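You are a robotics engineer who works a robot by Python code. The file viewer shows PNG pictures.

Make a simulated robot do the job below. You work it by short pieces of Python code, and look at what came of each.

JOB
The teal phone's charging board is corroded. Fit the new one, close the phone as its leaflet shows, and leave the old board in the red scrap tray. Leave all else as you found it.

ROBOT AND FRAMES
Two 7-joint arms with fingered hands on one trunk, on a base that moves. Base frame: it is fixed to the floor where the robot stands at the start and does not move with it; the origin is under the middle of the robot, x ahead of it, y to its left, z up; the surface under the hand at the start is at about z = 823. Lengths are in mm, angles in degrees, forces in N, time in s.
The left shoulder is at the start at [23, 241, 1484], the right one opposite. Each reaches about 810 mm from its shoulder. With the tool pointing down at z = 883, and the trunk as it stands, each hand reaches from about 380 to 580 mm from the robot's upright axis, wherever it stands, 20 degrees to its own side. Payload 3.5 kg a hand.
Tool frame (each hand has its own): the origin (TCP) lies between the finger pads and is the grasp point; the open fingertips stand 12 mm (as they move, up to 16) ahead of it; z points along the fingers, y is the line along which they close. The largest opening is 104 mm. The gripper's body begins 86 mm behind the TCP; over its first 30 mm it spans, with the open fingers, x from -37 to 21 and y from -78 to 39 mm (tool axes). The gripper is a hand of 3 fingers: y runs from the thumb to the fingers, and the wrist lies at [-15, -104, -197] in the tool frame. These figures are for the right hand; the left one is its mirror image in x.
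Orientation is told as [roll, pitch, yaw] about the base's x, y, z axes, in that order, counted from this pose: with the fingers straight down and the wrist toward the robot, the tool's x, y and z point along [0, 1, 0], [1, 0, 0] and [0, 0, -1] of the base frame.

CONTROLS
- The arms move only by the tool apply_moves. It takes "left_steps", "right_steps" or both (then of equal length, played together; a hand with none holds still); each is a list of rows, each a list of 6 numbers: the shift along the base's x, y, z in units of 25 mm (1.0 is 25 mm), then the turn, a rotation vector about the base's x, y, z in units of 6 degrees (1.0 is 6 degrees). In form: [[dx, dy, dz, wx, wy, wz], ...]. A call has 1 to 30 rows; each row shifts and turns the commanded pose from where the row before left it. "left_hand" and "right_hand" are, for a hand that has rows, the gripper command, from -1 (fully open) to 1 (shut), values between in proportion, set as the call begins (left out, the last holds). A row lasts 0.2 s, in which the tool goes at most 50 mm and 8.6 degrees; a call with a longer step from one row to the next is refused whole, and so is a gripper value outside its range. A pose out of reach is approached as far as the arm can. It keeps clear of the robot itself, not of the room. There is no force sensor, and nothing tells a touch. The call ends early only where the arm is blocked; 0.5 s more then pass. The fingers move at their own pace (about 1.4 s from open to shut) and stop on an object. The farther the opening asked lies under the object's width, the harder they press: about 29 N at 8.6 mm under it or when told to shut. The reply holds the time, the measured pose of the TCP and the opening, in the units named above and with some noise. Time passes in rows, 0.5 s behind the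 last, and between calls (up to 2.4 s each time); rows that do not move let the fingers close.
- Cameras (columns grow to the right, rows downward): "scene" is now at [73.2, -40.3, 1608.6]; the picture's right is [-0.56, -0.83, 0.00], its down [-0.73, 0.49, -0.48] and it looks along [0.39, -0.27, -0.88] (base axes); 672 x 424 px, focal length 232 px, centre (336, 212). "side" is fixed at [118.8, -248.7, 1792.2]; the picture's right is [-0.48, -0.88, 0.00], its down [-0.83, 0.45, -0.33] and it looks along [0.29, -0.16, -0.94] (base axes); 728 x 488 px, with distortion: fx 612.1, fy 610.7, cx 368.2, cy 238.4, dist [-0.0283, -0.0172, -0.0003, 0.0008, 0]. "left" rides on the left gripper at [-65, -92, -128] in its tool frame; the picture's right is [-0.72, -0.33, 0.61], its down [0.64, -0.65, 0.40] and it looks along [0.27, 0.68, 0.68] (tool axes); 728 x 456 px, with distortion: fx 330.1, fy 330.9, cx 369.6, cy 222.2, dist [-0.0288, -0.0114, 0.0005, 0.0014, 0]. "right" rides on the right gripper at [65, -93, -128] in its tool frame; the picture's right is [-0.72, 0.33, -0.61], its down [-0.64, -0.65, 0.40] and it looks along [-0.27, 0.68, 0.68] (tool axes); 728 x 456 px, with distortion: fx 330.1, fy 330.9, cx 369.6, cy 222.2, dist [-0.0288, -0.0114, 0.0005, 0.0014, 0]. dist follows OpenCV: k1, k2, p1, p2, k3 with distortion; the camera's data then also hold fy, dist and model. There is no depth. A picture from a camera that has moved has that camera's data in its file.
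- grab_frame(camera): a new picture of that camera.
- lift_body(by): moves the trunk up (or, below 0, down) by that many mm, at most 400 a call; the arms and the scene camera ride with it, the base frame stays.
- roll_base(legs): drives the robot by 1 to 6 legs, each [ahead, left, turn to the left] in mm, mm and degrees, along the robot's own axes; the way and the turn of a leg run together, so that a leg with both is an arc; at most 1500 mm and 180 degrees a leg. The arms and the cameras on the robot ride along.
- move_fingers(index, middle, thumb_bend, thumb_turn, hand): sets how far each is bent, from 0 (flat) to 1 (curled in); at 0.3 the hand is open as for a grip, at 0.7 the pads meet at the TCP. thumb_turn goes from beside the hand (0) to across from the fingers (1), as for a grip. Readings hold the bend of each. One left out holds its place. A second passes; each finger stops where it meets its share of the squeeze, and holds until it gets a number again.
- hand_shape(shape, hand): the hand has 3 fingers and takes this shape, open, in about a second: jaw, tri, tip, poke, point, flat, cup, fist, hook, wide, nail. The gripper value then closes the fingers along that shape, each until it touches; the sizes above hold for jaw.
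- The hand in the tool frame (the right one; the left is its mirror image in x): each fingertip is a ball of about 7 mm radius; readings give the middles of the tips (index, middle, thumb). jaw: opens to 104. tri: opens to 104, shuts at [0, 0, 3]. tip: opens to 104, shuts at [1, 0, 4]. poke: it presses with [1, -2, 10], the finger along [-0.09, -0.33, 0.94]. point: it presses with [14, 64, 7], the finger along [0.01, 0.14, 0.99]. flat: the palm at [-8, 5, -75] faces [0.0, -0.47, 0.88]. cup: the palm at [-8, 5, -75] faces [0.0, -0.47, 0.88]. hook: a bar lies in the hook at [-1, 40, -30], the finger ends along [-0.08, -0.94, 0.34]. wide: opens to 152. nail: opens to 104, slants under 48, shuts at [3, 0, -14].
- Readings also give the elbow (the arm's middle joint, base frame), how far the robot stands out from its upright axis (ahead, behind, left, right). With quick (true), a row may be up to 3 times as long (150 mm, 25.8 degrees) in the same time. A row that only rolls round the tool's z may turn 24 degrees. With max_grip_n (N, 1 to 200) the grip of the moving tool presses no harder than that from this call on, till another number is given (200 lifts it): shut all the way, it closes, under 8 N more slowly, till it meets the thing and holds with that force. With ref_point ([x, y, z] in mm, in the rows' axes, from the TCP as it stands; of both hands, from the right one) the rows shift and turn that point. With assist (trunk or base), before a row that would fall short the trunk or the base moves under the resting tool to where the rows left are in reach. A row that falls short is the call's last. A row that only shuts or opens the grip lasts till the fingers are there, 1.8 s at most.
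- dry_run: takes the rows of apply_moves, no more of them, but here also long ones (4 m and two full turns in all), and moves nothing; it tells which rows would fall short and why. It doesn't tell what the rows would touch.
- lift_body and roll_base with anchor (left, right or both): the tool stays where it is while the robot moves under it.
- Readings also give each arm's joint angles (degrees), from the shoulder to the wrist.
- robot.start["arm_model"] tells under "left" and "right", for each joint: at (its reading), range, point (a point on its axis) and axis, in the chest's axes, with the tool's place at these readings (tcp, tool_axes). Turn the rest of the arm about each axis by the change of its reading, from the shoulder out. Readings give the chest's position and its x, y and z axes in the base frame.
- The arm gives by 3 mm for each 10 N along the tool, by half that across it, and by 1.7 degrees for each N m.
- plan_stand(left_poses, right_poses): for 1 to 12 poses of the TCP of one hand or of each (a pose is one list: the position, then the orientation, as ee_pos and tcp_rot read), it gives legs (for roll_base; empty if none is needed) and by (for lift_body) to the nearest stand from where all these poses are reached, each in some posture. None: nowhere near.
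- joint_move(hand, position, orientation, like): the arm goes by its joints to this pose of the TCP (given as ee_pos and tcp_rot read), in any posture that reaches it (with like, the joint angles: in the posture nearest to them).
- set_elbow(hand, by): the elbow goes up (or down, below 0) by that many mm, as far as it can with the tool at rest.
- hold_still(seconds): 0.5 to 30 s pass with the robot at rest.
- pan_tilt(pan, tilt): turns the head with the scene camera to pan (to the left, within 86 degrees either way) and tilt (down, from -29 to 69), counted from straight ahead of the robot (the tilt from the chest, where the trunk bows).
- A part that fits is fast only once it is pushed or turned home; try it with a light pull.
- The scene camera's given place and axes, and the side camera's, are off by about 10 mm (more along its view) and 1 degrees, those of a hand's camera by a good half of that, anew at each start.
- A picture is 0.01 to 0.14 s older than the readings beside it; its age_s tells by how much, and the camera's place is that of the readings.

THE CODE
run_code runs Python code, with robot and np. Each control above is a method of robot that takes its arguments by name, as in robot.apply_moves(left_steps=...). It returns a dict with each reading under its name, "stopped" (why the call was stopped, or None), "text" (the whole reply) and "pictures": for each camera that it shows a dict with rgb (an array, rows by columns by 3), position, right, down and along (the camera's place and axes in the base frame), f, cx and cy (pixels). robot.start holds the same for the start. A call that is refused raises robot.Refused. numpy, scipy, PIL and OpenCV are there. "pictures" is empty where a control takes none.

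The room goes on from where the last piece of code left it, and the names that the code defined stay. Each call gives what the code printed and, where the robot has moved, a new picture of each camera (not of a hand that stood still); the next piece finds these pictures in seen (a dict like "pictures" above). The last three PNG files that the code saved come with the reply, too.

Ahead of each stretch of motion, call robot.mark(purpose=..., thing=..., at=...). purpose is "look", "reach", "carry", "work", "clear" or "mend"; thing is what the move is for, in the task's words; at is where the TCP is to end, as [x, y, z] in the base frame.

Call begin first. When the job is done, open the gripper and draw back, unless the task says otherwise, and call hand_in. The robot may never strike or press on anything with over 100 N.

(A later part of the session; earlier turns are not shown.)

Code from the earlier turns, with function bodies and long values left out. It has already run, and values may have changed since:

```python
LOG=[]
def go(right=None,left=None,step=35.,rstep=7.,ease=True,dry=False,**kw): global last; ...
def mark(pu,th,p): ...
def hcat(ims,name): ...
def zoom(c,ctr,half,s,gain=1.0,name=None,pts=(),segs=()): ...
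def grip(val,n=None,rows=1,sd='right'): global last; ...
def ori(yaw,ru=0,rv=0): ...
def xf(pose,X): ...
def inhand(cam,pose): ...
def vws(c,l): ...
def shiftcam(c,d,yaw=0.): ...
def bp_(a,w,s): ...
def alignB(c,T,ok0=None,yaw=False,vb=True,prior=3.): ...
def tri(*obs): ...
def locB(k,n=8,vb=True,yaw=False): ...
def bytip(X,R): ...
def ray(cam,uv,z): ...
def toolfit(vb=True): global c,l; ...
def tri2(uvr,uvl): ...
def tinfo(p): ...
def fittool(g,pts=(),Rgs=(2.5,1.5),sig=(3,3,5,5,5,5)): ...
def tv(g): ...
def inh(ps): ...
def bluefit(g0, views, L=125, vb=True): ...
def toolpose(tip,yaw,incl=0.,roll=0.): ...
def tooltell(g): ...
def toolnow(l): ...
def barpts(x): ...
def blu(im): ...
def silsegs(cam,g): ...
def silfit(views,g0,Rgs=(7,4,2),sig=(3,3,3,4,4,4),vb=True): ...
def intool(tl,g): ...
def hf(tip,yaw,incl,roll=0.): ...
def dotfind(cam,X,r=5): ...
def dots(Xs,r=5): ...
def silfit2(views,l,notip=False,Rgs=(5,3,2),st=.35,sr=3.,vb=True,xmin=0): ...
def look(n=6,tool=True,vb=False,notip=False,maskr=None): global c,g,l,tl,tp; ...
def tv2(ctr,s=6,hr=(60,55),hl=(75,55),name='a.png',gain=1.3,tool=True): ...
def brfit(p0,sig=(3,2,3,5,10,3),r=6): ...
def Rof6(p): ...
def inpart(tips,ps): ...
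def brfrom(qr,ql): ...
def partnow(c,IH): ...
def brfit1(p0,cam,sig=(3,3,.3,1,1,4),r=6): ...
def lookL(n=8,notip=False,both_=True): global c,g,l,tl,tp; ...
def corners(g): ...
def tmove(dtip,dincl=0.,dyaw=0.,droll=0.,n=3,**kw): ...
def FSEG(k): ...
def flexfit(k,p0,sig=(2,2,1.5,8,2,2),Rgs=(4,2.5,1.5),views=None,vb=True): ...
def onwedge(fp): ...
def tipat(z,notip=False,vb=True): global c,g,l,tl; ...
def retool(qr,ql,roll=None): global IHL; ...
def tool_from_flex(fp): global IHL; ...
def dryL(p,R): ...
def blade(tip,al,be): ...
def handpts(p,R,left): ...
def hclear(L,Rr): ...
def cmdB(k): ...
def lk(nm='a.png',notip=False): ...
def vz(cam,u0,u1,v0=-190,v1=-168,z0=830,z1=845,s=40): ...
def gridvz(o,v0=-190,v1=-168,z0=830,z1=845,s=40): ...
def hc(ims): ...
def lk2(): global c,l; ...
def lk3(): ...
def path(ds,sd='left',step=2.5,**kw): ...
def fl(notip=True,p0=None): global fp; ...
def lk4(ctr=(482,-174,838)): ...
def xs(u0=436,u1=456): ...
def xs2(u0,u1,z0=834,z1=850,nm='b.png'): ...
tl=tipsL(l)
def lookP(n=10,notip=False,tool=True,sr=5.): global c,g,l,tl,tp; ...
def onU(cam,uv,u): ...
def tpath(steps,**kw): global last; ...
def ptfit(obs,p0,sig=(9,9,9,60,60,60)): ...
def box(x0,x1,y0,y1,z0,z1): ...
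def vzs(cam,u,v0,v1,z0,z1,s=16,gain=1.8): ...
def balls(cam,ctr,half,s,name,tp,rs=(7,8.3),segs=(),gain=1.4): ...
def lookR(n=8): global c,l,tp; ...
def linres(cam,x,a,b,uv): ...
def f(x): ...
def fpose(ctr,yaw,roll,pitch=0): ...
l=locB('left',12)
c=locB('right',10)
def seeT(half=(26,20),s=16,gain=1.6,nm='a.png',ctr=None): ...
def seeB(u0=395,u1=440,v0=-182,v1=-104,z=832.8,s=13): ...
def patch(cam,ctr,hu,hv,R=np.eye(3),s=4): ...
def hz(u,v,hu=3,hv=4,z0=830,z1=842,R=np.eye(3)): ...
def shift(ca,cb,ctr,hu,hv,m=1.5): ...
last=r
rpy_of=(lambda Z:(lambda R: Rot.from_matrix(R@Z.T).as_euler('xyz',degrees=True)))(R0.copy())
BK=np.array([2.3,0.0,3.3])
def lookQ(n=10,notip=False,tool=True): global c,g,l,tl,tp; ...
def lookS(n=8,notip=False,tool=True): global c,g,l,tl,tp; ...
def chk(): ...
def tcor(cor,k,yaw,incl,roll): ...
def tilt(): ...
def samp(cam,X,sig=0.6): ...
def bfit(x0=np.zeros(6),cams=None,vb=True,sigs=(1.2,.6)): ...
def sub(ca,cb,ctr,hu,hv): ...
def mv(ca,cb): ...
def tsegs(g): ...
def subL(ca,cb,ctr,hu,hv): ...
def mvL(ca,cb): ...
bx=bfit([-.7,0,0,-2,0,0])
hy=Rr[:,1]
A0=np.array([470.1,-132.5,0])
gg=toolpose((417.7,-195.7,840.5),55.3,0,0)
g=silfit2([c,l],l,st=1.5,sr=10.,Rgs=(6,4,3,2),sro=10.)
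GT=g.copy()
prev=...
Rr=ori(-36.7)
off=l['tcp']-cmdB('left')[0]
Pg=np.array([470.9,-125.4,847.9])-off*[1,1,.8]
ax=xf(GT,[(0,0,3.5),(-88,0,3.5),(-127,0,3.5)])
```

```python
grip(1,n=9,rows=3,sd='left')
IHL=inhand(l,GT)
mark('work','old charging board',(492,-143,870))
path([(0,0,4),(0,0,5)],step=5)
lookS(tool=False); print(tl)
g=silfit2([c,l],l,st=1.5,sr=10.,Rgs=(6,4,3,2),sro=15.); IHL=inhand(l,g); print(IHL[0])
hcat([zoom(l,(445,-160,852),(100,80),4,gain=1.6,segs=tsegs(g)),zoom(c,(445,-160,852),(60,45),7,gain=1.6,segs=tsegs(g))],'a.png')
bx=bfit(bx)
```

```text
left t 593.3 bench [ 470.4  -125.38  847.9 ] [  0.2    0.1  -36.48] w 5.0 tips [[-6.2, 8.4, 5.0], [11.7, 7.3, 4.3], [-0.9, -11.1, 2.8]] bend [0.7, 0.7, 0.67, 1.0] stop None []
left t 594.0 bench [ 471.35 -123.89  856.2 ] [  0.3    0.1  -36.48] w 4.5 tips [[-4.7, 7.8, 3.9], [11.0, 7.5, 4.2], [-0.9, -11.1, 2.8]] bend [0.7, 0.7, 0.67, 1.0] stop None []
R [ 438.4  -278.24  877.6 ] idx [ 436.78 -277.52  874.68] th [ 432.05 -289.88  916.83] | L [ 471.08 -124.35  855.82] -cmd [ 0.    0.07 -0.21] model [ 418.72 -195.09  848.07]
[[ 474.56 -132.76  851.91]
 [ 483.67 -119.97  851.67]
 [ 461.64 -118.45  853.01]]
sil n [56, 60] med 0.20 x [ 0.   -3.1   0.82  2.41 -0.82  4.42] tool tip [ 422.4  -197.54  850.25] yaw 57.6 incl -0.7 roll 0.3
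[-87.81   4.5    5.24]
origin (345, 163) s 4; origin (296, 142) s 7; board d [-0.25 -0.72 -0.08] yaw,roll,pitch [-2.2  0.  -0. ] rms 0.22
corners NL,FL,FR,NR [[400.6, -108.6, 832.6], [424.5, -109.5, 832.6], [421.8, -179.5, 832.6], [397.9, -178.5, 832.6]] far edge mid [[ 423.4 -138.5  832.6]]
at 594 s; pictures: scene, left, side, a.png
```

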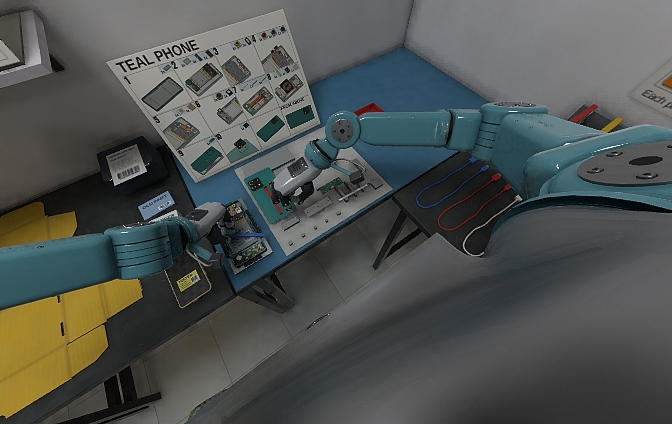

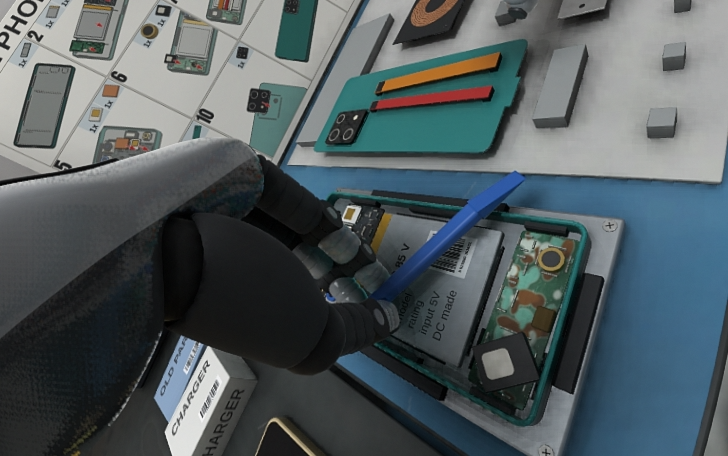

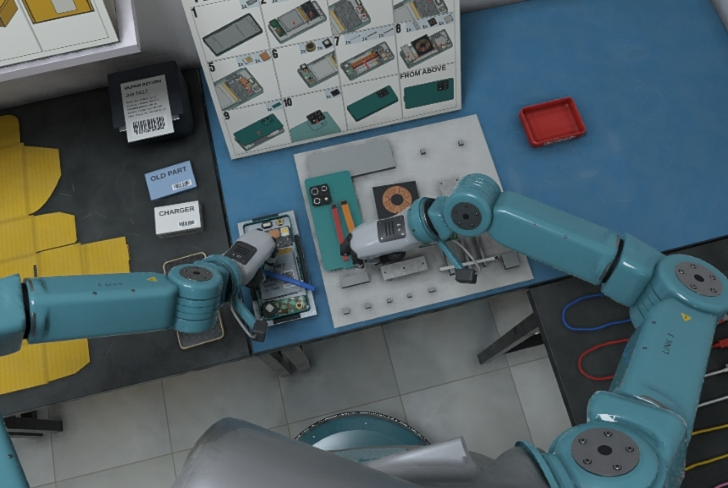

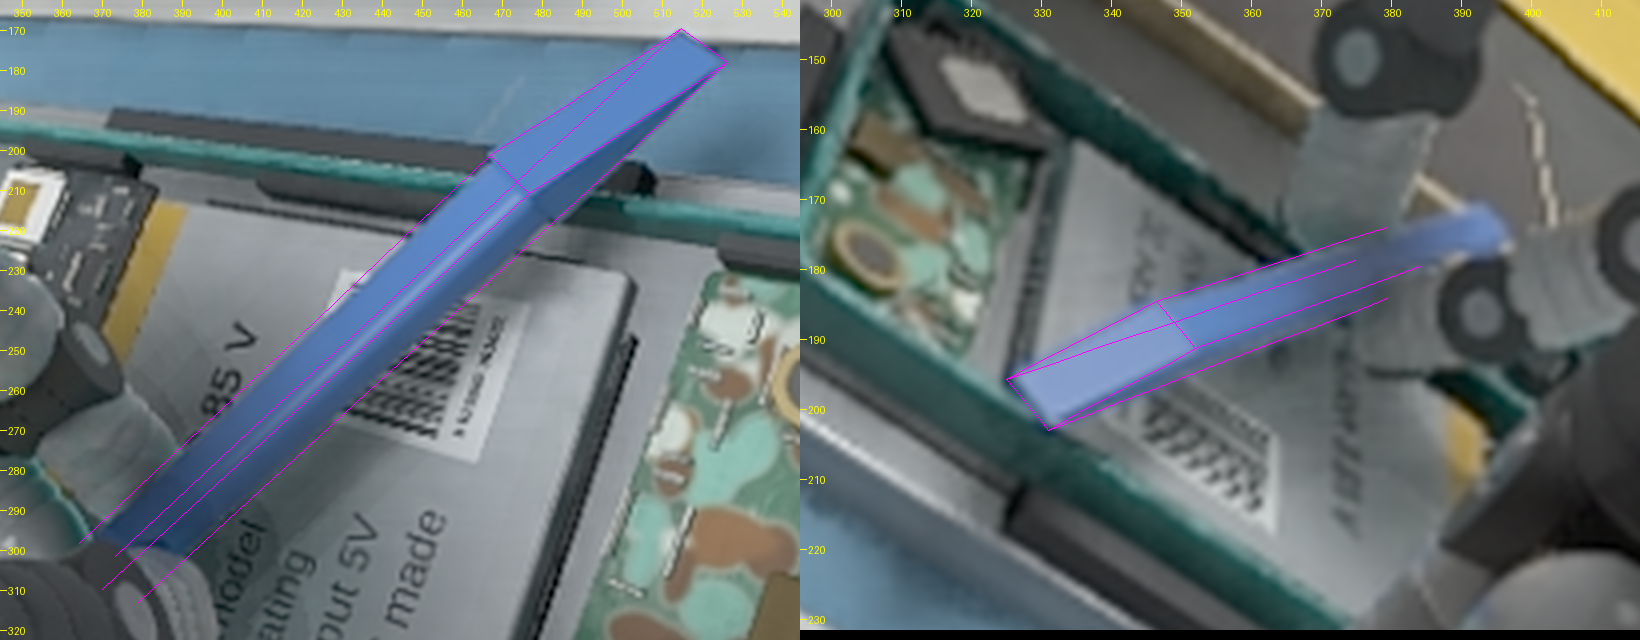

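```python
def Rfor(ball,R): return (np.array(ball)-R@np.array(BK),R)
Ls={'shell20':hf((404,-143.4,836.5),-2,20),'shell16':hf((404,-143.4,836.5),-2,16),'back':hf((426,-143.4,843),-2,16),'under':hf((410,-143.4,833.3),-2,8)}
for k,v in Ls.items(): print(k,v[0],rpy_of(v[1]))
for o in [(78,30,-11),(80,30,0),(90,30,0),(80,40,0),(70,35,-10),(80,20,0),(60,30,-15),(90,40,0)]:
    Rr=Rfor((429,-161,843.5),ori(*o)); print(o,[hclear(v,Rr)[0] for v in Ls.values()], 'finger dir',(Rr[1]@[-.09,-.33,.94]).round(2))
```

```text
shell20 [ 484.15 -148.18  872.72] [ 20.81   1.71 -95.85]
shell16 [ 486.48 -148.26  867.03] [ 16.82   1.44 -95.96]
back [ 508.48 -148.26  873.53] [ 16.82   1.44 -95.96]
under [ 495.92 -148.38  852.04] [  8.84   0.88 -96.12]
(78, 30, -11) [np.float64(-4.0), np.float64(-0.0), np.float64(17.0), np.float64(12.0)] finger dir [ 0.21  0.17 -0.96]
(80, 30, 0) [np.float64(-16.0), np.float64(-11.0), np.float64(3.0), np.float64(-3.0)] finger dir [ 0.03  0.18 -0.98]
(90, 30, 0) [np.float64(-15.0), np.float64(-12.0), np.float64(3.0), np.float64(-3.0)] finger dir [ 0.09  0.18 -0.98]
(80, 40, 0) [np.float64(-13.0), np.float64(-10.0), np.float64(7.0), np.float64(3.0)] finger dir [ 0.03  0.34 -0.94]
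(70, 35, -10) [np.float64(-9.0), np.float64(-6.0), np.float64(14.0), np.float64(7.0)] finger dir [ 0.14  0.26 -0.96]
(80, 20, 0) [np.float64(-28.0), np.float64(-26.0), np.float64(-9.0), np.float64(-14.0)] finger dir [ 0.03  0.   -1.  ]
(60, 30, -15) [np.float64(-9.0), np.float64(-6.0), np.float64(14.0), np.float64(7.0)] finger dir [ 0.17  0.18 -0.97]
(90, 40, 0) [np.float64(-10.0), np.float64(-5.0), np.float64(8.0), np.float64(9.0)] finger dir [ 0.09  0.35 -0.93]
at 594 s; pictures: none, as the robot has not moved
```

```python
for ty in (-2,8):
  Ls={'shell18':hf((404,-143.4,836.5),ty,18),'back':hf((426,-143.4+22*np.tan(np.radians(ty)),843),ty,16),'under':hf((410,-143.4,833.3),ty,8)}
  print('tool yaw',ty)
  for o in [(78,30,-11),(80,35,-20),(90,35,-20),(90,45,-15),(90,40,-25),(100,40,-20),(70,40,-25),(45,40,-25),(0,45,0),(0,40,-15)]:
    Rr=Rfor((429,-162,843.5),ori(*o)); hc=[hclear(v,Rr) for v in Ls.values()]; print(o,[(h[0],tuple(int(i) for i in h[1])) for h in hc], 'finger dir',(Rr[1]@[-.09,-.33,.94]).round(2),'cam',(Rr[0]+Rr[1]@[65,-93,-128]).round(0),'wrist',(Rr[0]+Rr[1]@[-15,-104,-197]).round(0))
```

```text
tool yaw -2
(78, 30, -11) [(np.float64(-1.0), (3, 3)), (np.float64(17.0), (3, 3)), (np.float64(13.0), (3, 3))] finger dir [ 0.21  0.17 -0.96] cam [ 330. -291.  901.] wrist [ 393. -353.  960.]
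(80, 35, -20) [(np.float64(5.0), (1, 1)), (np.float64(29.0), (1, 1)), (np.float64(21.0), (1, 1))] finger dir [ 0.37  0.25 -0.9 ] cam [ 322. -294.  873.] wrist [ 375. -361.  937.]
(90, 35, -20) [(np.float64(11.0), (1, 1)), (np.float64(35.0), (1, 1)), (np.float64(27.0), (1, 1))] finger dir [ 0.42  0.25 -0.87] cam [ 337. -306.  871.] wrist [ 392. -362.  943.]
(90, 45, -15) [(np.float64(4.0), (1, 1)), (np.float64(28.0), (1, 1)), (np.float64(20.0), (1, 1))] finger dir [ 0.34  0.41 -0.85] cam [ 347. -314.  853.] wrist [ 409. -377.  910.]
(90, 40, -25) [(np.float64(14.0), (1, 1)), (np.float64(38.0), (1, 1)), (np.float64(30.0), (1, 1))] finger dir [ 0.49  0.32 -0.81] cam [ 334. -306.  851.] wrist [ 382. -369.  922.]
(100, 40, -20) [(np.float64(16.0), (1, 1)), (np.float64(38.0), (1, 3)), (np.float64(31.0), (1, 2))] finger dir [ 0.47  0.34 -0.82] cam [ 357. -318.  858.] wrist [ 411. -369.  934.]
(70, 40, -25) [(np.float64(2.0), (1, 1)), (np.float64(26.0), (1, 1)), (np.float64(18.0), (1, 1))] finger dir [ 0.39  0.33 -0.86] cam [ 305. -281.  856.] wrist [ 348. -364.  908.]
(45, 40, -25) [(np.float64(-12.0), (1, 1)), (np.float64(12.0), (1, 1)), (np.float64(4.0), (1, 1))] finger dir [ 0.25  0.38 -0.89] cam [ 281. -244.  877.] wrist [ 308. -344.  902.]
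(0, 45, 0) [(np.float64(-14.0), (1, 1)), (np.float64(-1.0), (1, 1)), (np.float64(-19.0), (1, 1))] finger dir [-0.33  0.6  -0.73] cam [ 336. -211.  981.] wrist [ 325. -316.  973.]
(0, 40, -15) [(np.float64(-18.0), (1, 1)), (np.float64(1.0), (1, 1)), (np.float64(-14.0), (1, 1))] finger dir [-0.09  0.56 -0.83] cam [ 302. -189.  958.] wrist [ 282. -293.  955.]
tool yaw 8
(78, 30, -11) [(np.float64(-1.0), (1, 1)), (np.float64(22.0), (1, 1)), (np.float64(15.0), (1, 1))] finger dir [ 0.21  0.17 -0.96] cam [ 330. -291.  901.] wrist [ 393. -353.  960.]
(80, 35, -20) [(np.float64(7.0), (1, 1)), (np.float64(31.0), (1, 1)), (np.float64(23.0), (1, 1))] finger dir [ 0.37  0.25 -0.9 ] cam [ 322. -294.  873.] wrist [ 375. -361.  937.]
(90, 35, -20) [(np.float64(13.0), (1, 1)), (np.float64(37.0), (1, 1)), (np.float64(29.0), (1, 1))] finger dir [ 0.42  0.25 -0.87] cam [ 337. -306.  871.] wrist [ 392. -362.  943.]
(90, 45, -15) [(np.float64(8.0), (1, 1)), (np.float64(32.0), (1, 1)), (np.float64(24.0), (1, 1))] finger dir [ 0.34  0.41 -0.85] cam [ 347. -314.  853.] wrist [ 409. -377.  910.]
(90, 40, -25) [(np.float64(17.0), (1, 1)), (np.float64(41.0), (1, 1)), (np.float64(33.0), (1, 1))] finger dir [ 0.49  0.32 -0.81] cam [ 334. -306.  851.] wrist [ 382. -369.  922.]
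(100, 40, -20) [(np.float64(19.0), (1, 1)), (np.float64(43.0), (1, 1)), (np.float64(34.0), (1, 1))] finger dir [ 0.47  0.34 -0.82] cam [ 357. -318.  858.] wrist [ 411. -369.  934.]
(70, 40, -25) [(np.float64(5.0), (1, 1)), (np.float64(30.0), (1, 1)), (np.float64(22.0), (1, 1))] finger dir [ 0.39  0.33 -0.86] cam [ 305. -281.  856.] wrist [ 348. -364.  908.]
(45, 40, -25) [(np.float64(-7.0), (1, 1)), (np.float64(18.0), (1, 1)), (np.float64(10.0), (1, 1))] finger dir [ 0.25  0.38 -0.89] cam [ 281. -244.  877.] wrist [ 308. -344.  902.]
(0, 45, 0) [(np.float64(-7.0), (1, 1)), (np.float64(9.0), (1, 1)), (np.float64(-8.0), (1, 1))] finger dir [-0.33  0.6  -0.73] cam [ 336. -211.  981.] wrist [ 325. -316.  973.]
(0, 40, -15) [(np.float64(-10.0), (1, 1)), (np.float64(11.0), (1, 1)), (np.float64(-3.0), (1, 1))] finger dir [-0.09  0.56 -0.83] cam [ 302. -189.  958.] wrist [ 282. -293.  955.]
at 594 s; pictures: none, as the robot has not moved
```

```python
for ty in (5,15):
  Ls={'shell18':hf((405,-146,836.5),ty,17),'back':hf((426,-146+22*np.tan(np.radians(ty)),843),ty,16),'under':hf((410,-146,833.3),ty,8)}
  print('tool yaw',ty)
  for o in [(90,30,-15),(100,30,-15),(100,30,-20),(110,30,-15),(110,30,-20),(120,30,-15),(100,35,-15),(110,25,-20)]:
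    Rr=Rfor((429,-167,843.5),ori(*o)); hc=[hclear(v,Rr) for v in Ls.values()]; print(o,[(float(h[0]),tuple(int(i) for i in h[1])) for h in hc], 'fdir',(Rr[1]@[-.09,-.33,.94]).round(2),'cam',(Rr[0]+Rr[1]@[65,-93,-128]).round(0),'wrist',(Rr[0]+Rr[1]@[-15,-104,-197]).round(0))
for o in [(100,30,-20),(110,30,-15)]:
    Rr=Rfor((435,-167,850),ori(*o)); go(right=[Rr],dry=True)
print(last['right_joint angles'],[ (j['range']) for j in robot.start['arm_model']['right']['joints']] if 'joints' in robot.start['arm_model']['right'] else robot.start['arm_model']['right'])
```

```text
tool yaw 5
(90, 30, -15) [(11.0, (1, 1)), (31.0, (3, 3)), (25.0, (1, 1))] fdir [ 0.34  0.17 -0.92] cam [ 342. -308.  891.] wrist [ 403. -357.  963.]
(100, 30, -15) [(12.0, (3, 3)), (31.0, (3, 3)), (27.0, (3, 3))] fdir [ 0.39  0.19 -0.9 ] cam [ 359. -318.  891.] wrist [ 420. -354.  970.]
(100, 30, -20) [(18.0, (3, 3)), (38.0, (3, 3)), (34.0, (1, 1))] fdir [ 0.47  0.18 -0.86] cam [ 352. -316.  885.] wrist [ 405. -354.  968.]
(110, 30, -15) [(12.0, (3, 3)), (32.0, (3, 3)), (28.0, (1, 2))] fdir [ 0.44  0.21 -0.87] cam [ 378. -324.  892.] wrist [ 436. -349.  978.]
(110, 30, -20) [(19.0, (3, 3)), (39.0, (3, 3)), (31.0, (1, 2))] fdir [ 0.52  0.2  -0.83] cam [ 370. -323.  887.] wrist [ 420. -349.  977.]
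(120, 30, -15) [(13.0, (3, 3)), (32.0, (1, 4)), (21.0, (1, 2))] fdir [ 0.48  0.24 -0.84] cam [ 396. -328.  896.] wrist [ 450. -341.  987.]
(100, 35, -15) [(15.0, (1, 1)), (37.0, (3, 3)), (30.0, (1, 1))] fdir [ 0.39  0.27 -0.88] cam [ 361. -322.  878.] wrist [ 422. -365.  953.]
(110, 25, -20) [(13.0, (3, 3)), (35.0, (3, 3)), (29.0, (1, 2))] fdir [ 0.52  0.12 -0.85] cam [ 368. -318.  901.] wrist [ 418. -337.  992.]
tool yaw 15
(90, 30, -15) [(12.0, (1, 1)), (35.0, (1, 1)), (26.0, (1, 1))] fdir [ 0.34  0.17 -0.92] cam [ 342. -308.  891.] wrist [ 403. -357.  963.]
(100, 30, -15) [(18.0, (1, 1)), (40.0, (3, 3)), (32.0, (1, 1))] fdir [ 0.39  0.19 -0.9 ] cam [ 359. -318.  891.] wrist [ 420. -354.  970.]
(100, 30, -20) [(23.0, (1, 1)), (45.0, (1, 1)), (36.0, (1, 1))] fdir [ 0.47  0.18 -0.86] cam [ 352. -316.  885.] wrist [ 405. -354.  968.]
(110, 30, -15) [(19.0, (3, 3)), (41.0, (3, 3)), (36.0, (3, 3))] fdir [ 0.44  0.21 -0.87] cam [ 378. -324.  892.] wrist [ 436. -349.  978.]
(110, 30, -20) [(26.0, (3, 3)), (48.0, (3, 3)), (38.0, (1, 0))] fdir [ 0.52  0.2  -0.83] cam [ 370. -323.  887.] wrist [ 420. -349.  977.]
(120, 30, -15) [(20.0, (3, 3)), (42.0, (3, 3)), (34.0, (1, 2))] fdir [ 0.48  0.24 -0.84] cam [ 396. -328.  896.] wrist [ 450. -341.  987.]
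(100, 35, -15) [(18.0, (1, 1)), (41.0, (1, 1)), (32.0, (1, 1))] fdir [ 0.39  0.27 -0.88] cam [ 361. -322.  878.] wrist [ 422. -365.  953.]
(110, 25, -20) [(19.0, (3, 3)), (42.0, (3, 3)), (38.0, (3, 3))] fdir [ 0.52  0.12 -0.85] cam [ 368. -318.  901.] wrist [ 418. -337.  992.]
7 every row is in reach
right fingertips at the last pose, as now bent (base frame): [[380.0, -270.0, 848.0], [368.0, -295.0, 891.0], [357.0, -289.0, 881.0]]
7 every row is in reach
right fingertips at the last pose, as now bent (base frame): [[380.0, -270.0, 848.0], [372.0, -294.0, 893.0], [361.0, -291.0, 882.0]]
[48.8, 50.8, -63.9, 105.9, 95.2, -45.0, -45.4] {'at': [-13.37, 43.57, 4.47, 105.31, 37.79, -53.73, 9.08], 'range': [[-66.0, 170.0], [-23.0, 147.0], [-147.0, 147.0], [2.0, 144.0], [-164.0, 164.0], [-115.0, 115.0], [-172.0, 172.0]], 'point': [[20.0, -173.5, 0.0], [20.0, -240.5, 0.0], [4.8, -302.9, -63.8], [-2.3, -450.0, -217.7], [88.9, -458.2, -237.3], [276.6, -434.0, -234.7], [310.0, -434.1, -278.3]], 'axis': [[0.0, -1.0, 0.0], [-0.9729, 0.0, 0.2312], [-0.1675, -0.6893, -0.7049], [0.0831, -0.7223, 0.6866], [0.9917, 0.1276, 0.0142], [0.1256, -0.9873, 0.0971], [0.6079, -0.0007, -0.794]], 'slides': [False, False, False, False, False, False, False], 'tcp': [382.6, -419.1, -431.1], 'tool_axes': [[-0.0003, 1.0, -0.0012], [1.0, 0.0003, 0.0077], [0.0077, -0.0012, -1.0]]}
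at 594 s; pictures: scene, side
```

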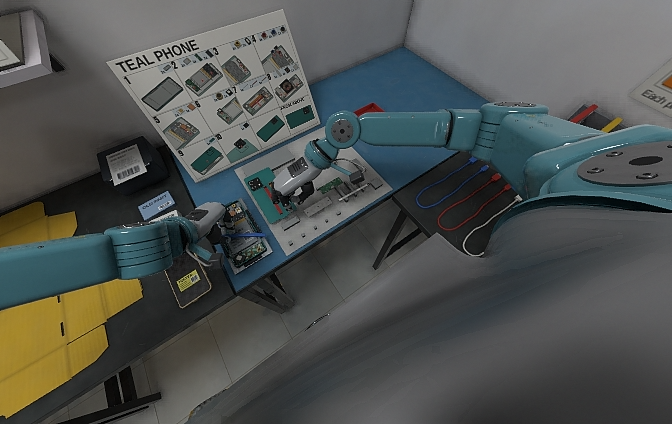

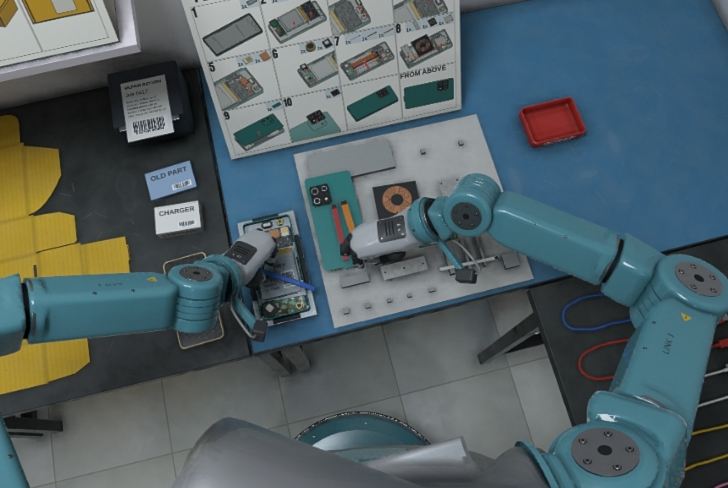

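```python
RP=ori(100,30,-18)
Lw=[hf((418,-170,851),33,8),hf((412,-145,843),10,17),hf((411,-144.7,838.5),10,17)]
Rw=[Rfor((440,-240,876),ori(90,22,-9)),Rfor((440,-200,868),RP),Rfor((440,-192,864),RP)]
print([hclear(a,b)[0] for a,b in zip(Lw,Rw)])
go(left=Lw,right=Rw,dry=True)
mark('work','old charging board',Lw[-1][0])
go(left=Lw,right=Rw,step=20)
lookS(); bx=bfit(bx); print(corners(g))
hcat([zoom(l,(410,-143,836),(60,50),7,gain=1.6,segs=tsegs(g)),zoom(c,(410,-143,836),(45,38),9,gain=1.6,segs=tsegs(g))],'a.png')
```

```text
[np.float64(46.0), np.float64(18.0), np.float64(15.0)]
9 every row is in reach
left fingertips at the last pose, as now bent (base frame): [[437.0, -262.0, 865.0], [452.0, -263.0, 870.0], [444.0, -244.0, 868.0]]
right fingertips at the last pose, as now bent (base frame): [[379.0, -296.0, 862.0], [368.0, -321.0, 905.0], [357.0, -315.0, 895.0]]
right t 596.3 bench [ 441.89 -188.47  865.  ] [-24.7  -25.9  105.72] w 0.2 tips [[1.6, -0.3, 3.0], [-9.5, -3.3, -47.6], [5.9, -2.8, -40.9]] bend [0.71, 0.93, 1.0, 1.0] stop None []
left t 596.3 bench [ 492.13 -132.46  871.  ] [ 18.     2.   -83.98] w 4.6 tips [[-4.6, 7.1, 4.5], [11.0, 7.5, 4.2], [-0.7, -10.7, 1.9]] bend [0.7, 0.7, 0.67, 1.0] stop None []
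R [ 441.63 -189.35  866.49] idx [ 441.11 -188.24  863.31] th [ 424.8  -212.38  896.51] | L [ 492.5 -132.   871.1] -cmd [0.35 0.4  0.64] model [ 411.36 -144.1   839.03]
sil n [30, 58] med 0.23 x [-0.06  0.33 -0.7  -5.15 -0.1  -0.86] tool tip [ 411.31 -142.69  838.62] yaw 9.0 incl 16.9 roll -5.6
board d [-0.25 -0.72 -0.03] yaw,roll,pitch [-2.2  0.  -0.1] rms 0.66
corners NL,FL,FR,NR [[400.5, -108.6, 832.7], [424.5, -109.5, 832.7], [421.9, -179.4, 832.7], [397.9, -178.5, 832.6]] far edge mid [[ 423.4 -138.5  832.7]]
[[ 411.97 -146.17  838.27]
 [ 410.66 -139.22  838.97]]
origin (468, 125) s 7; origin (259, 178) s 9;
at 596 s; pictures: scene, right, left, side, a.png
```

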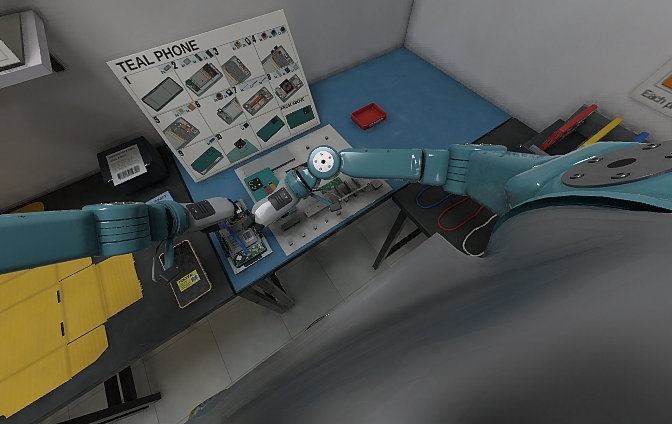

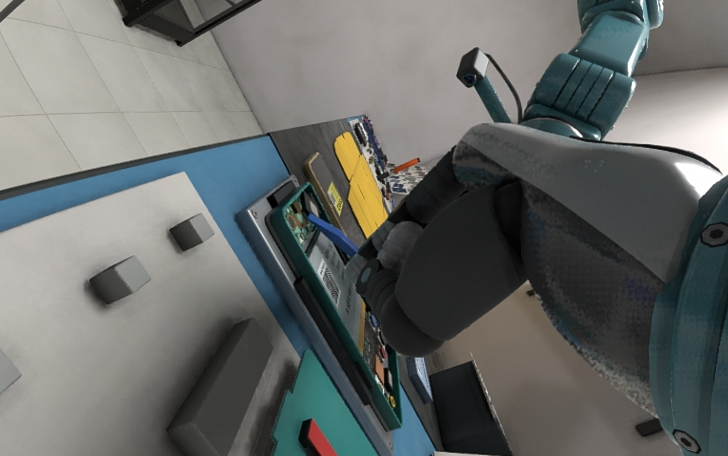

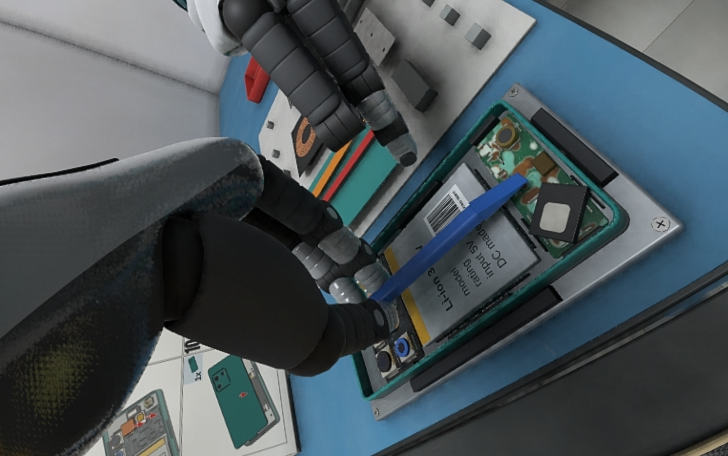

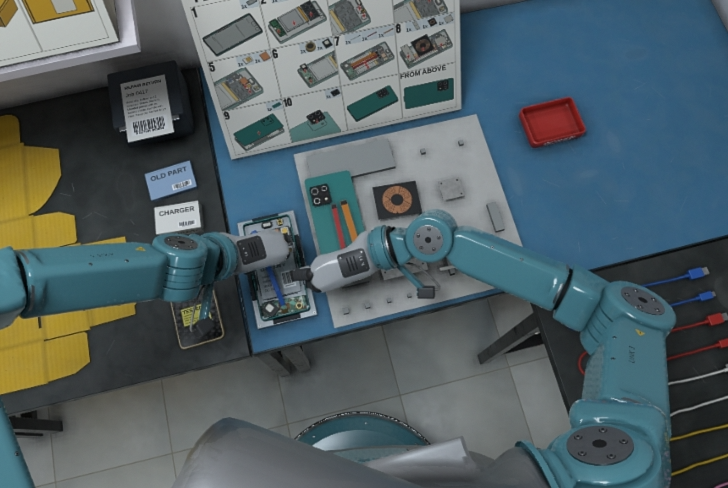

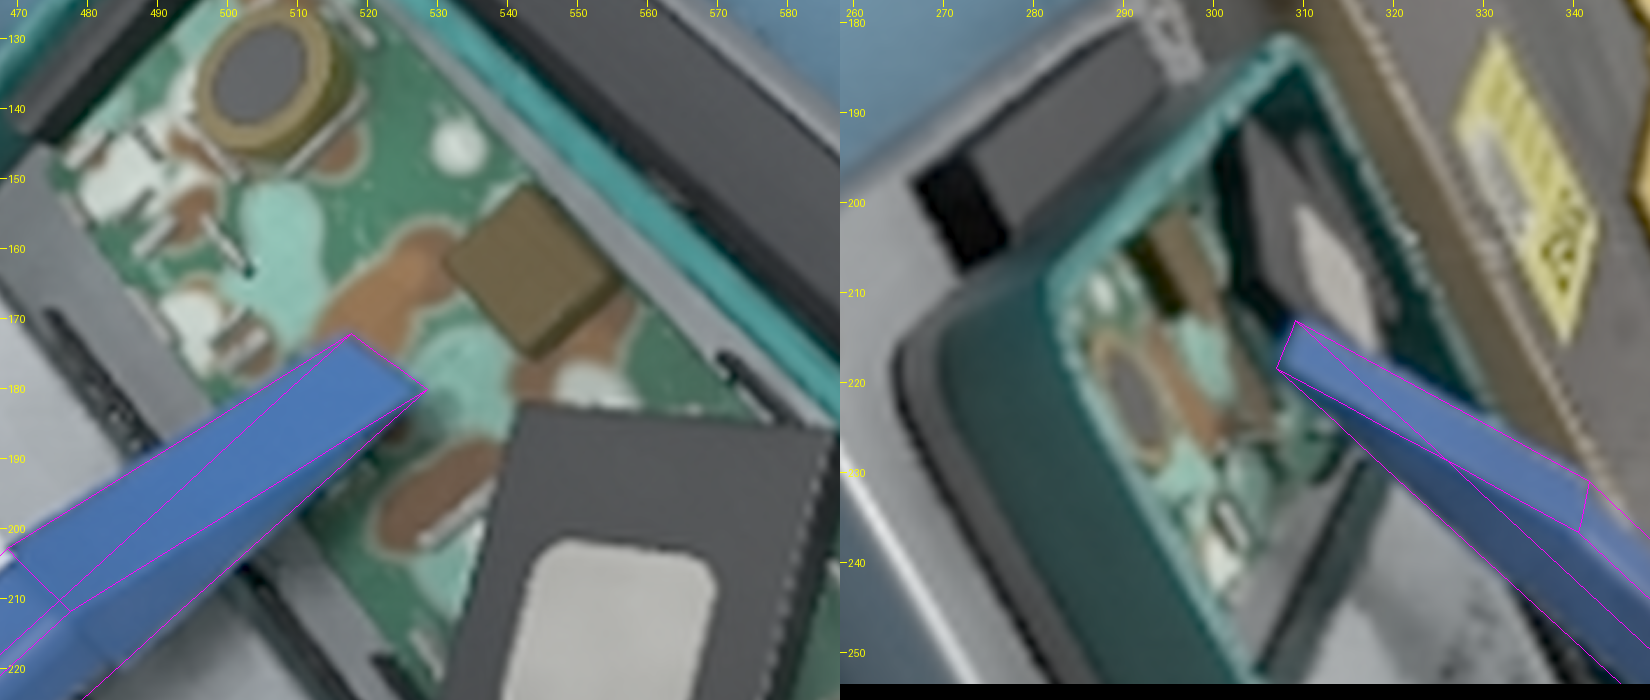

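```python
for nm,qr,ql in (('far-right',(297.2,209.9),(530.8,161.9)),('far-left',(300.9,206.9),(543.9,174.5)),('near-right',(291.8,203.8),(542.5,150.9)),('near-left',(296.8,200.8),(555.8,162.8))):
    print(nm,tri2(qr,ql),ray(l,ql,835.3))
IHL=inhand(l,g)
```

```text
far-right (array([ 404.97, -146.85,  835.53]), [0.75, 0.75]) [ 405.76 -147.17  835.3 ]
far-left (array([ 405.12, -138.13,  835.63]), [0.26, 0.26]) [ 405.43 -138.37  835.3 ]
near-right (array([ 399.37, -147.56,  834.43]), [0.18, 0.18]) [ 399.45 -147.05  835.3 ]
near-left (array([ 399.57, -138.74,  835.21]), [0.42, 0.42]) [ 399.13 -138.61  835.3 ]
at 596 s; pictures: none, as the robot has not moved
```

```python
tpath([((-2.5,-1.6,-3.6),0,0,0,2),((-1.7,0,-0.7),0,0,0,1)])
lookS(); print(corners(g))
hcat([zoom(l,(407,-143,835),(36,30),11,gain=1.6,segs=tsegs(g)),zoom(c,(407,-143,835),(28,24),14,gain=1.6,segs=tsegs(g))],'a.png')
```

```text
left t 597.3 bench [ 487.74 -133.83  865.8 ] [ 17.9    2.   -83.78] w 3.0 tips [[-4.6, 7.1, 4.5], [12.1, 7.2, 3.6], [0.8, -11.4, 2.9]] bend [0.7, 0.7, 0.67, 1.0] stop None []
R [ 441.71 -189.49  866.39] idx [ 441.19 -188.38  863.21] th [ 424.88 -212.49  896.44] | L [ 487.31 -134.06  867.26] -cmd [-0.64 -0.06  1.09] model [ 406.12 -144.84  834.81]
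sil n [30, 59] med 0.23 x [-0.33  0.31 -0.85  0.48 -2.19 -2.15] tool tip [ 405.09 -142.03  837.86] yaw 7.1 incl 14.5 roll -5.8
[[ 405.62 -145.52  837.5 ]
 [ 404.56 -138.54  838.21]]
origin (488, 150) s 11; origin (272, 188) s 14;
at 597 s; pictures: scene, left, side, a.png
```

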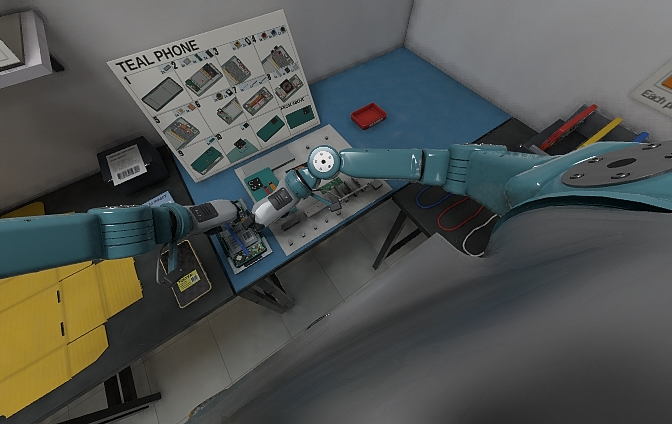

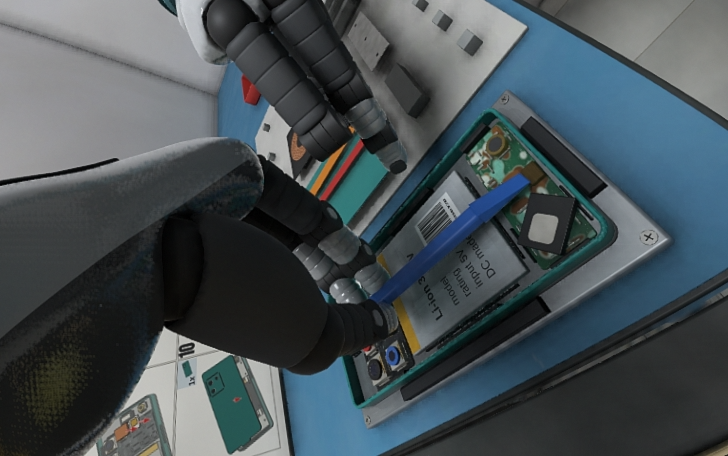

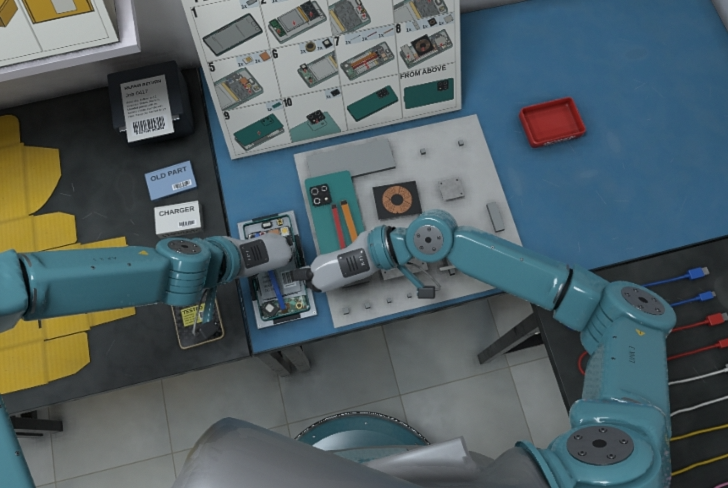

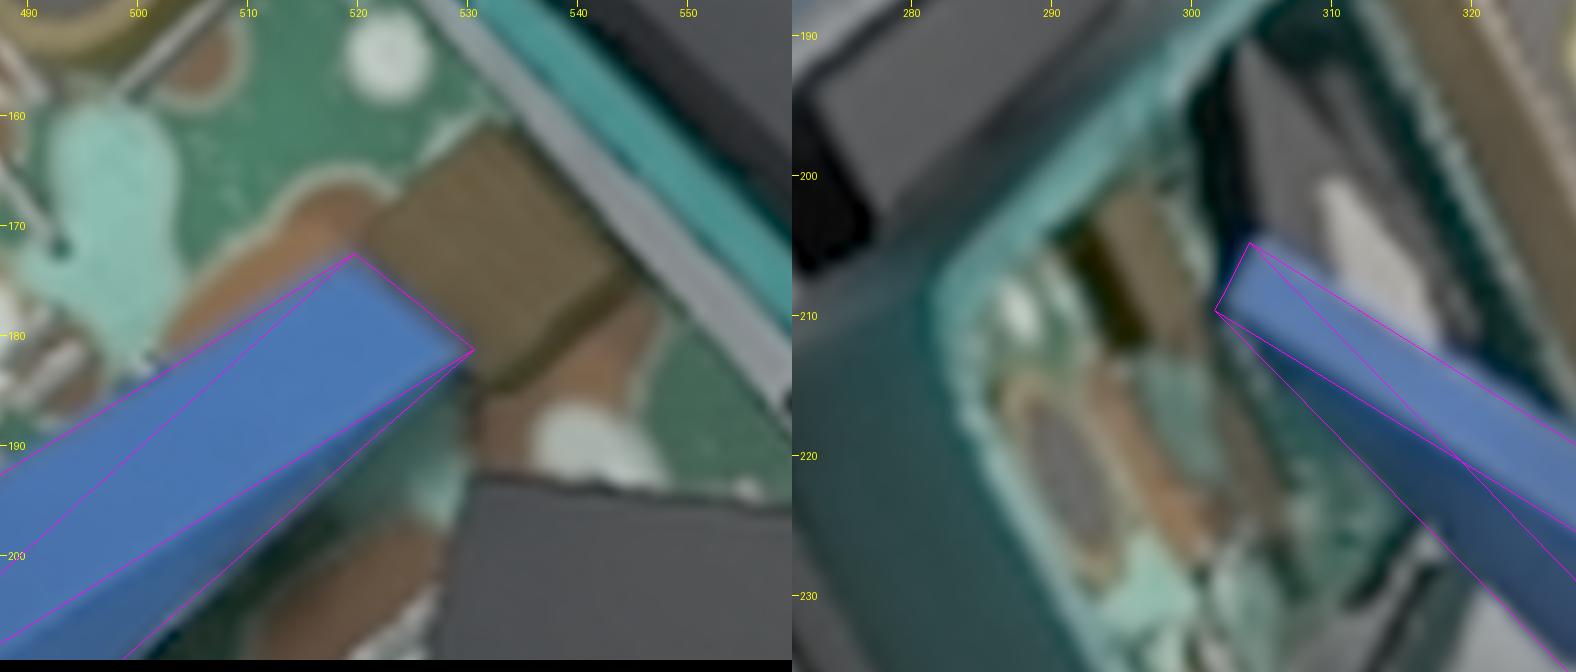

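```python
IHL=inhand(l,g); print(IHL[0])
robot.hold_still(seconds=1.0)
lookS(); print(corners(g)); print(inhand(l,g)[0], tl)
r=robot.grab_frame(camera='left'); print(r.get('left_fingertips'),r.get('left_width'),r.get('left_bend'))
hcat([zoom(l,(490,-135,865),(70,60),6,gain=1.8,segs=tsegs(g)),zoom(c,(407,-143,835),(28,24),14,gain=1.6,segs=tsegs(g))],'a.png')
```

```text
[-87.64   0.1    2.68]
R [ 441.72 -189.49  866.39] idx [ 441.2  -188.38  863.2 ] th [ 424.89 -212.49  896.44] | L [ 487.54 -133.99  867.38] -cmd [-0.41  0.01  1.21] model [ 405.32 -142.01  837.98]
sil n [34, 60] med 0.25 x [ 0.05  0.02  0.02 -0.07 -0.01 -0.16] tool tip [ 405.23 -141.77  838.02] yaw 7.0 incl 14.5 roll -5.9
[[ 405.75 -145.27  837.66]
 [ 404.71 -138.28  838.38]]
[-87.7   -0.14   2.63] [[ 485.31 -141.17  861.44]
 [ 500.87 -139.79  867.41]
 [ 487.94 -122.4   865.26]]
None None None
origin (300, 239) s 6; origin (272, 188) s 14;
at 598 s; pictures: scene, side, a.png
```

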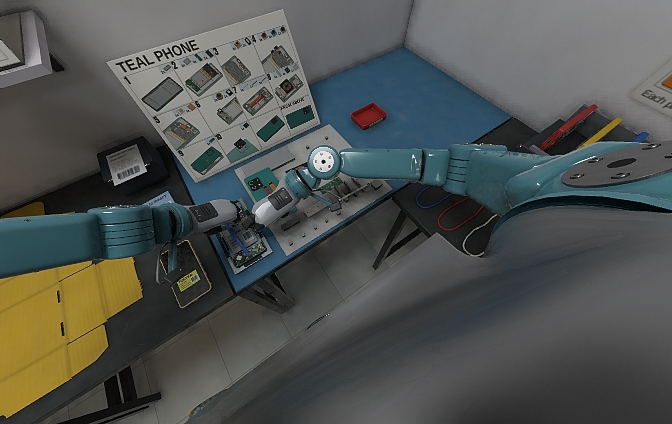

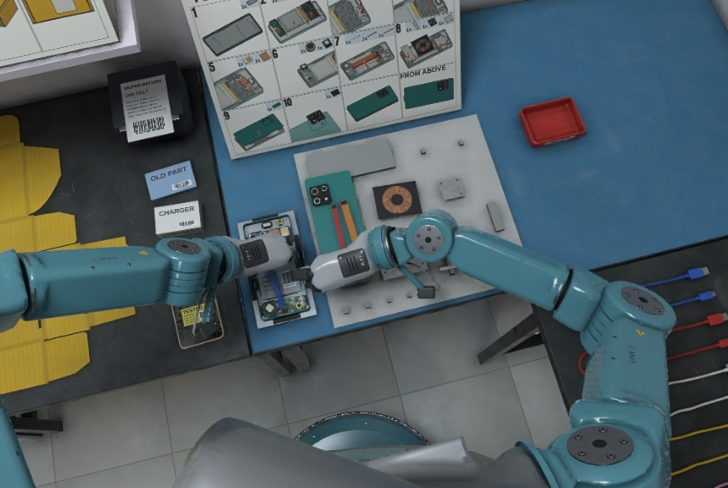

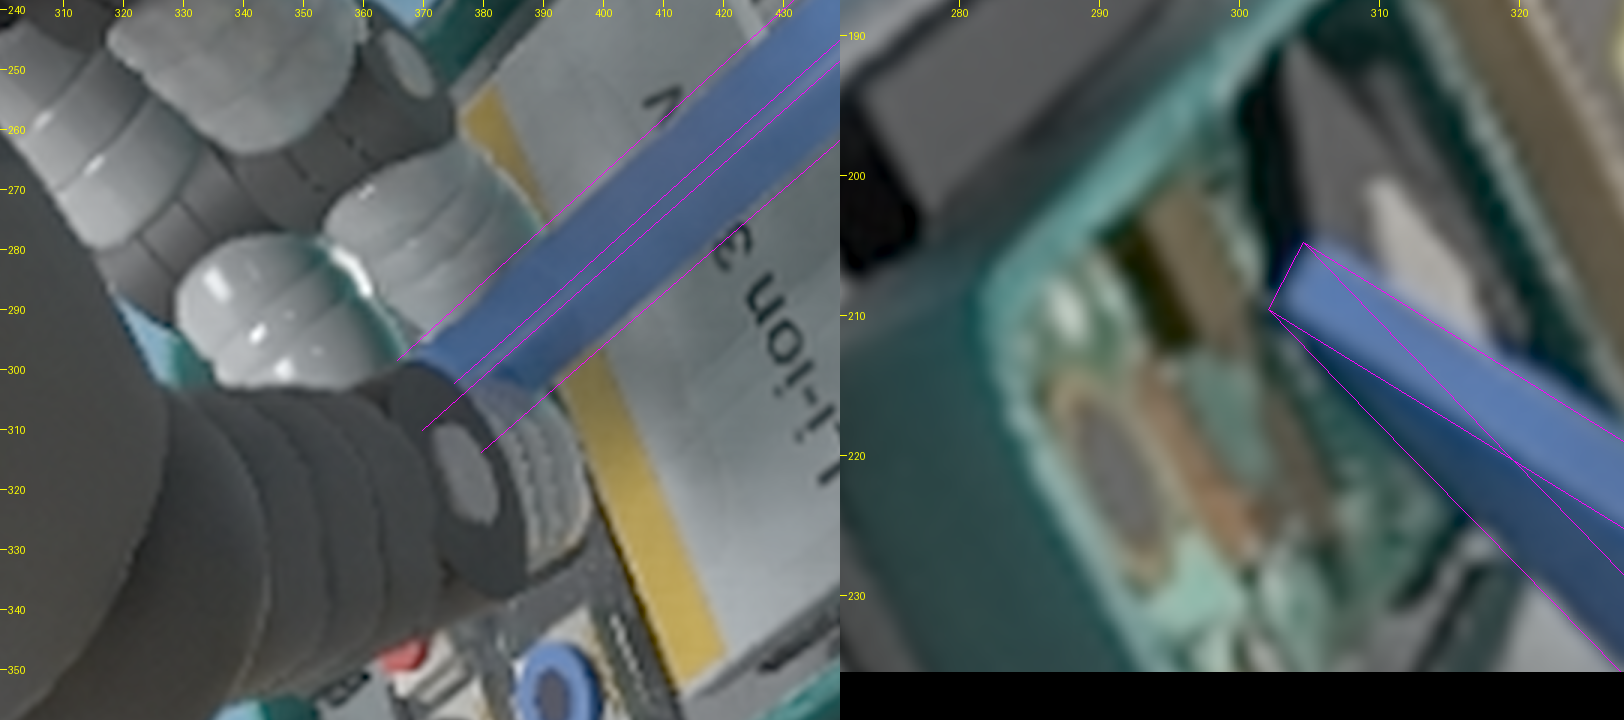

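```python
IHL=inhand(l,g)
tpath([((2.6,-2.0,-1.0),3,0,0,1),((0,-0.5,-2.6),0,0,0,2)])
lookS(); print(corners(g)); print(inhand(l,g)[0])
hcat([zoom(l,(407,-143,835),(36,30),11,gain=1.6,segs=tsegs(g)),zoom(c,(407,-143,835),(28,24),14,gain=1.6,segs=tsegs(g))],'a.png')
```

```text
left t 599.3 bench [ 489.43 -136.69  868.3 ] [ 20.8    1.5  -83.68] w 2.2 tips [[-5.6, 7.2, 4.3], [12.1, 7.2, 3.6], [0.8, -11.4, 2.9]] bend [0.69, 0.69, 0.67, 1.0] stop None []
R [ 441.68 -189.62  866.46] idx [ 441.16 -188.51  863.27] th [ 424.85 -212.63  896.5 ] | L [ 489.53 -136.75  868.45] -cmd [ 0.62 -0.06  1.6 ] model [ 408.89 -144.61  834.8 ]
sil n [32, 60] med 0.26 x [-0.17  0.31 -0.22 -1.45  1.21 -0.52] tool tip [ 409.67 -143.63  832.85] yaw 6.4 incl 18.6 roll -6.8
[[ 410.21 -147.12  832.42]
 [ 409.14 -140.15  833.27]]
[-87.57  -0.98   4.79]
origin (495, 146) s 11; origin (272, 188) s 14;
at 599 s; pictures: scene, left, side, a.png
```

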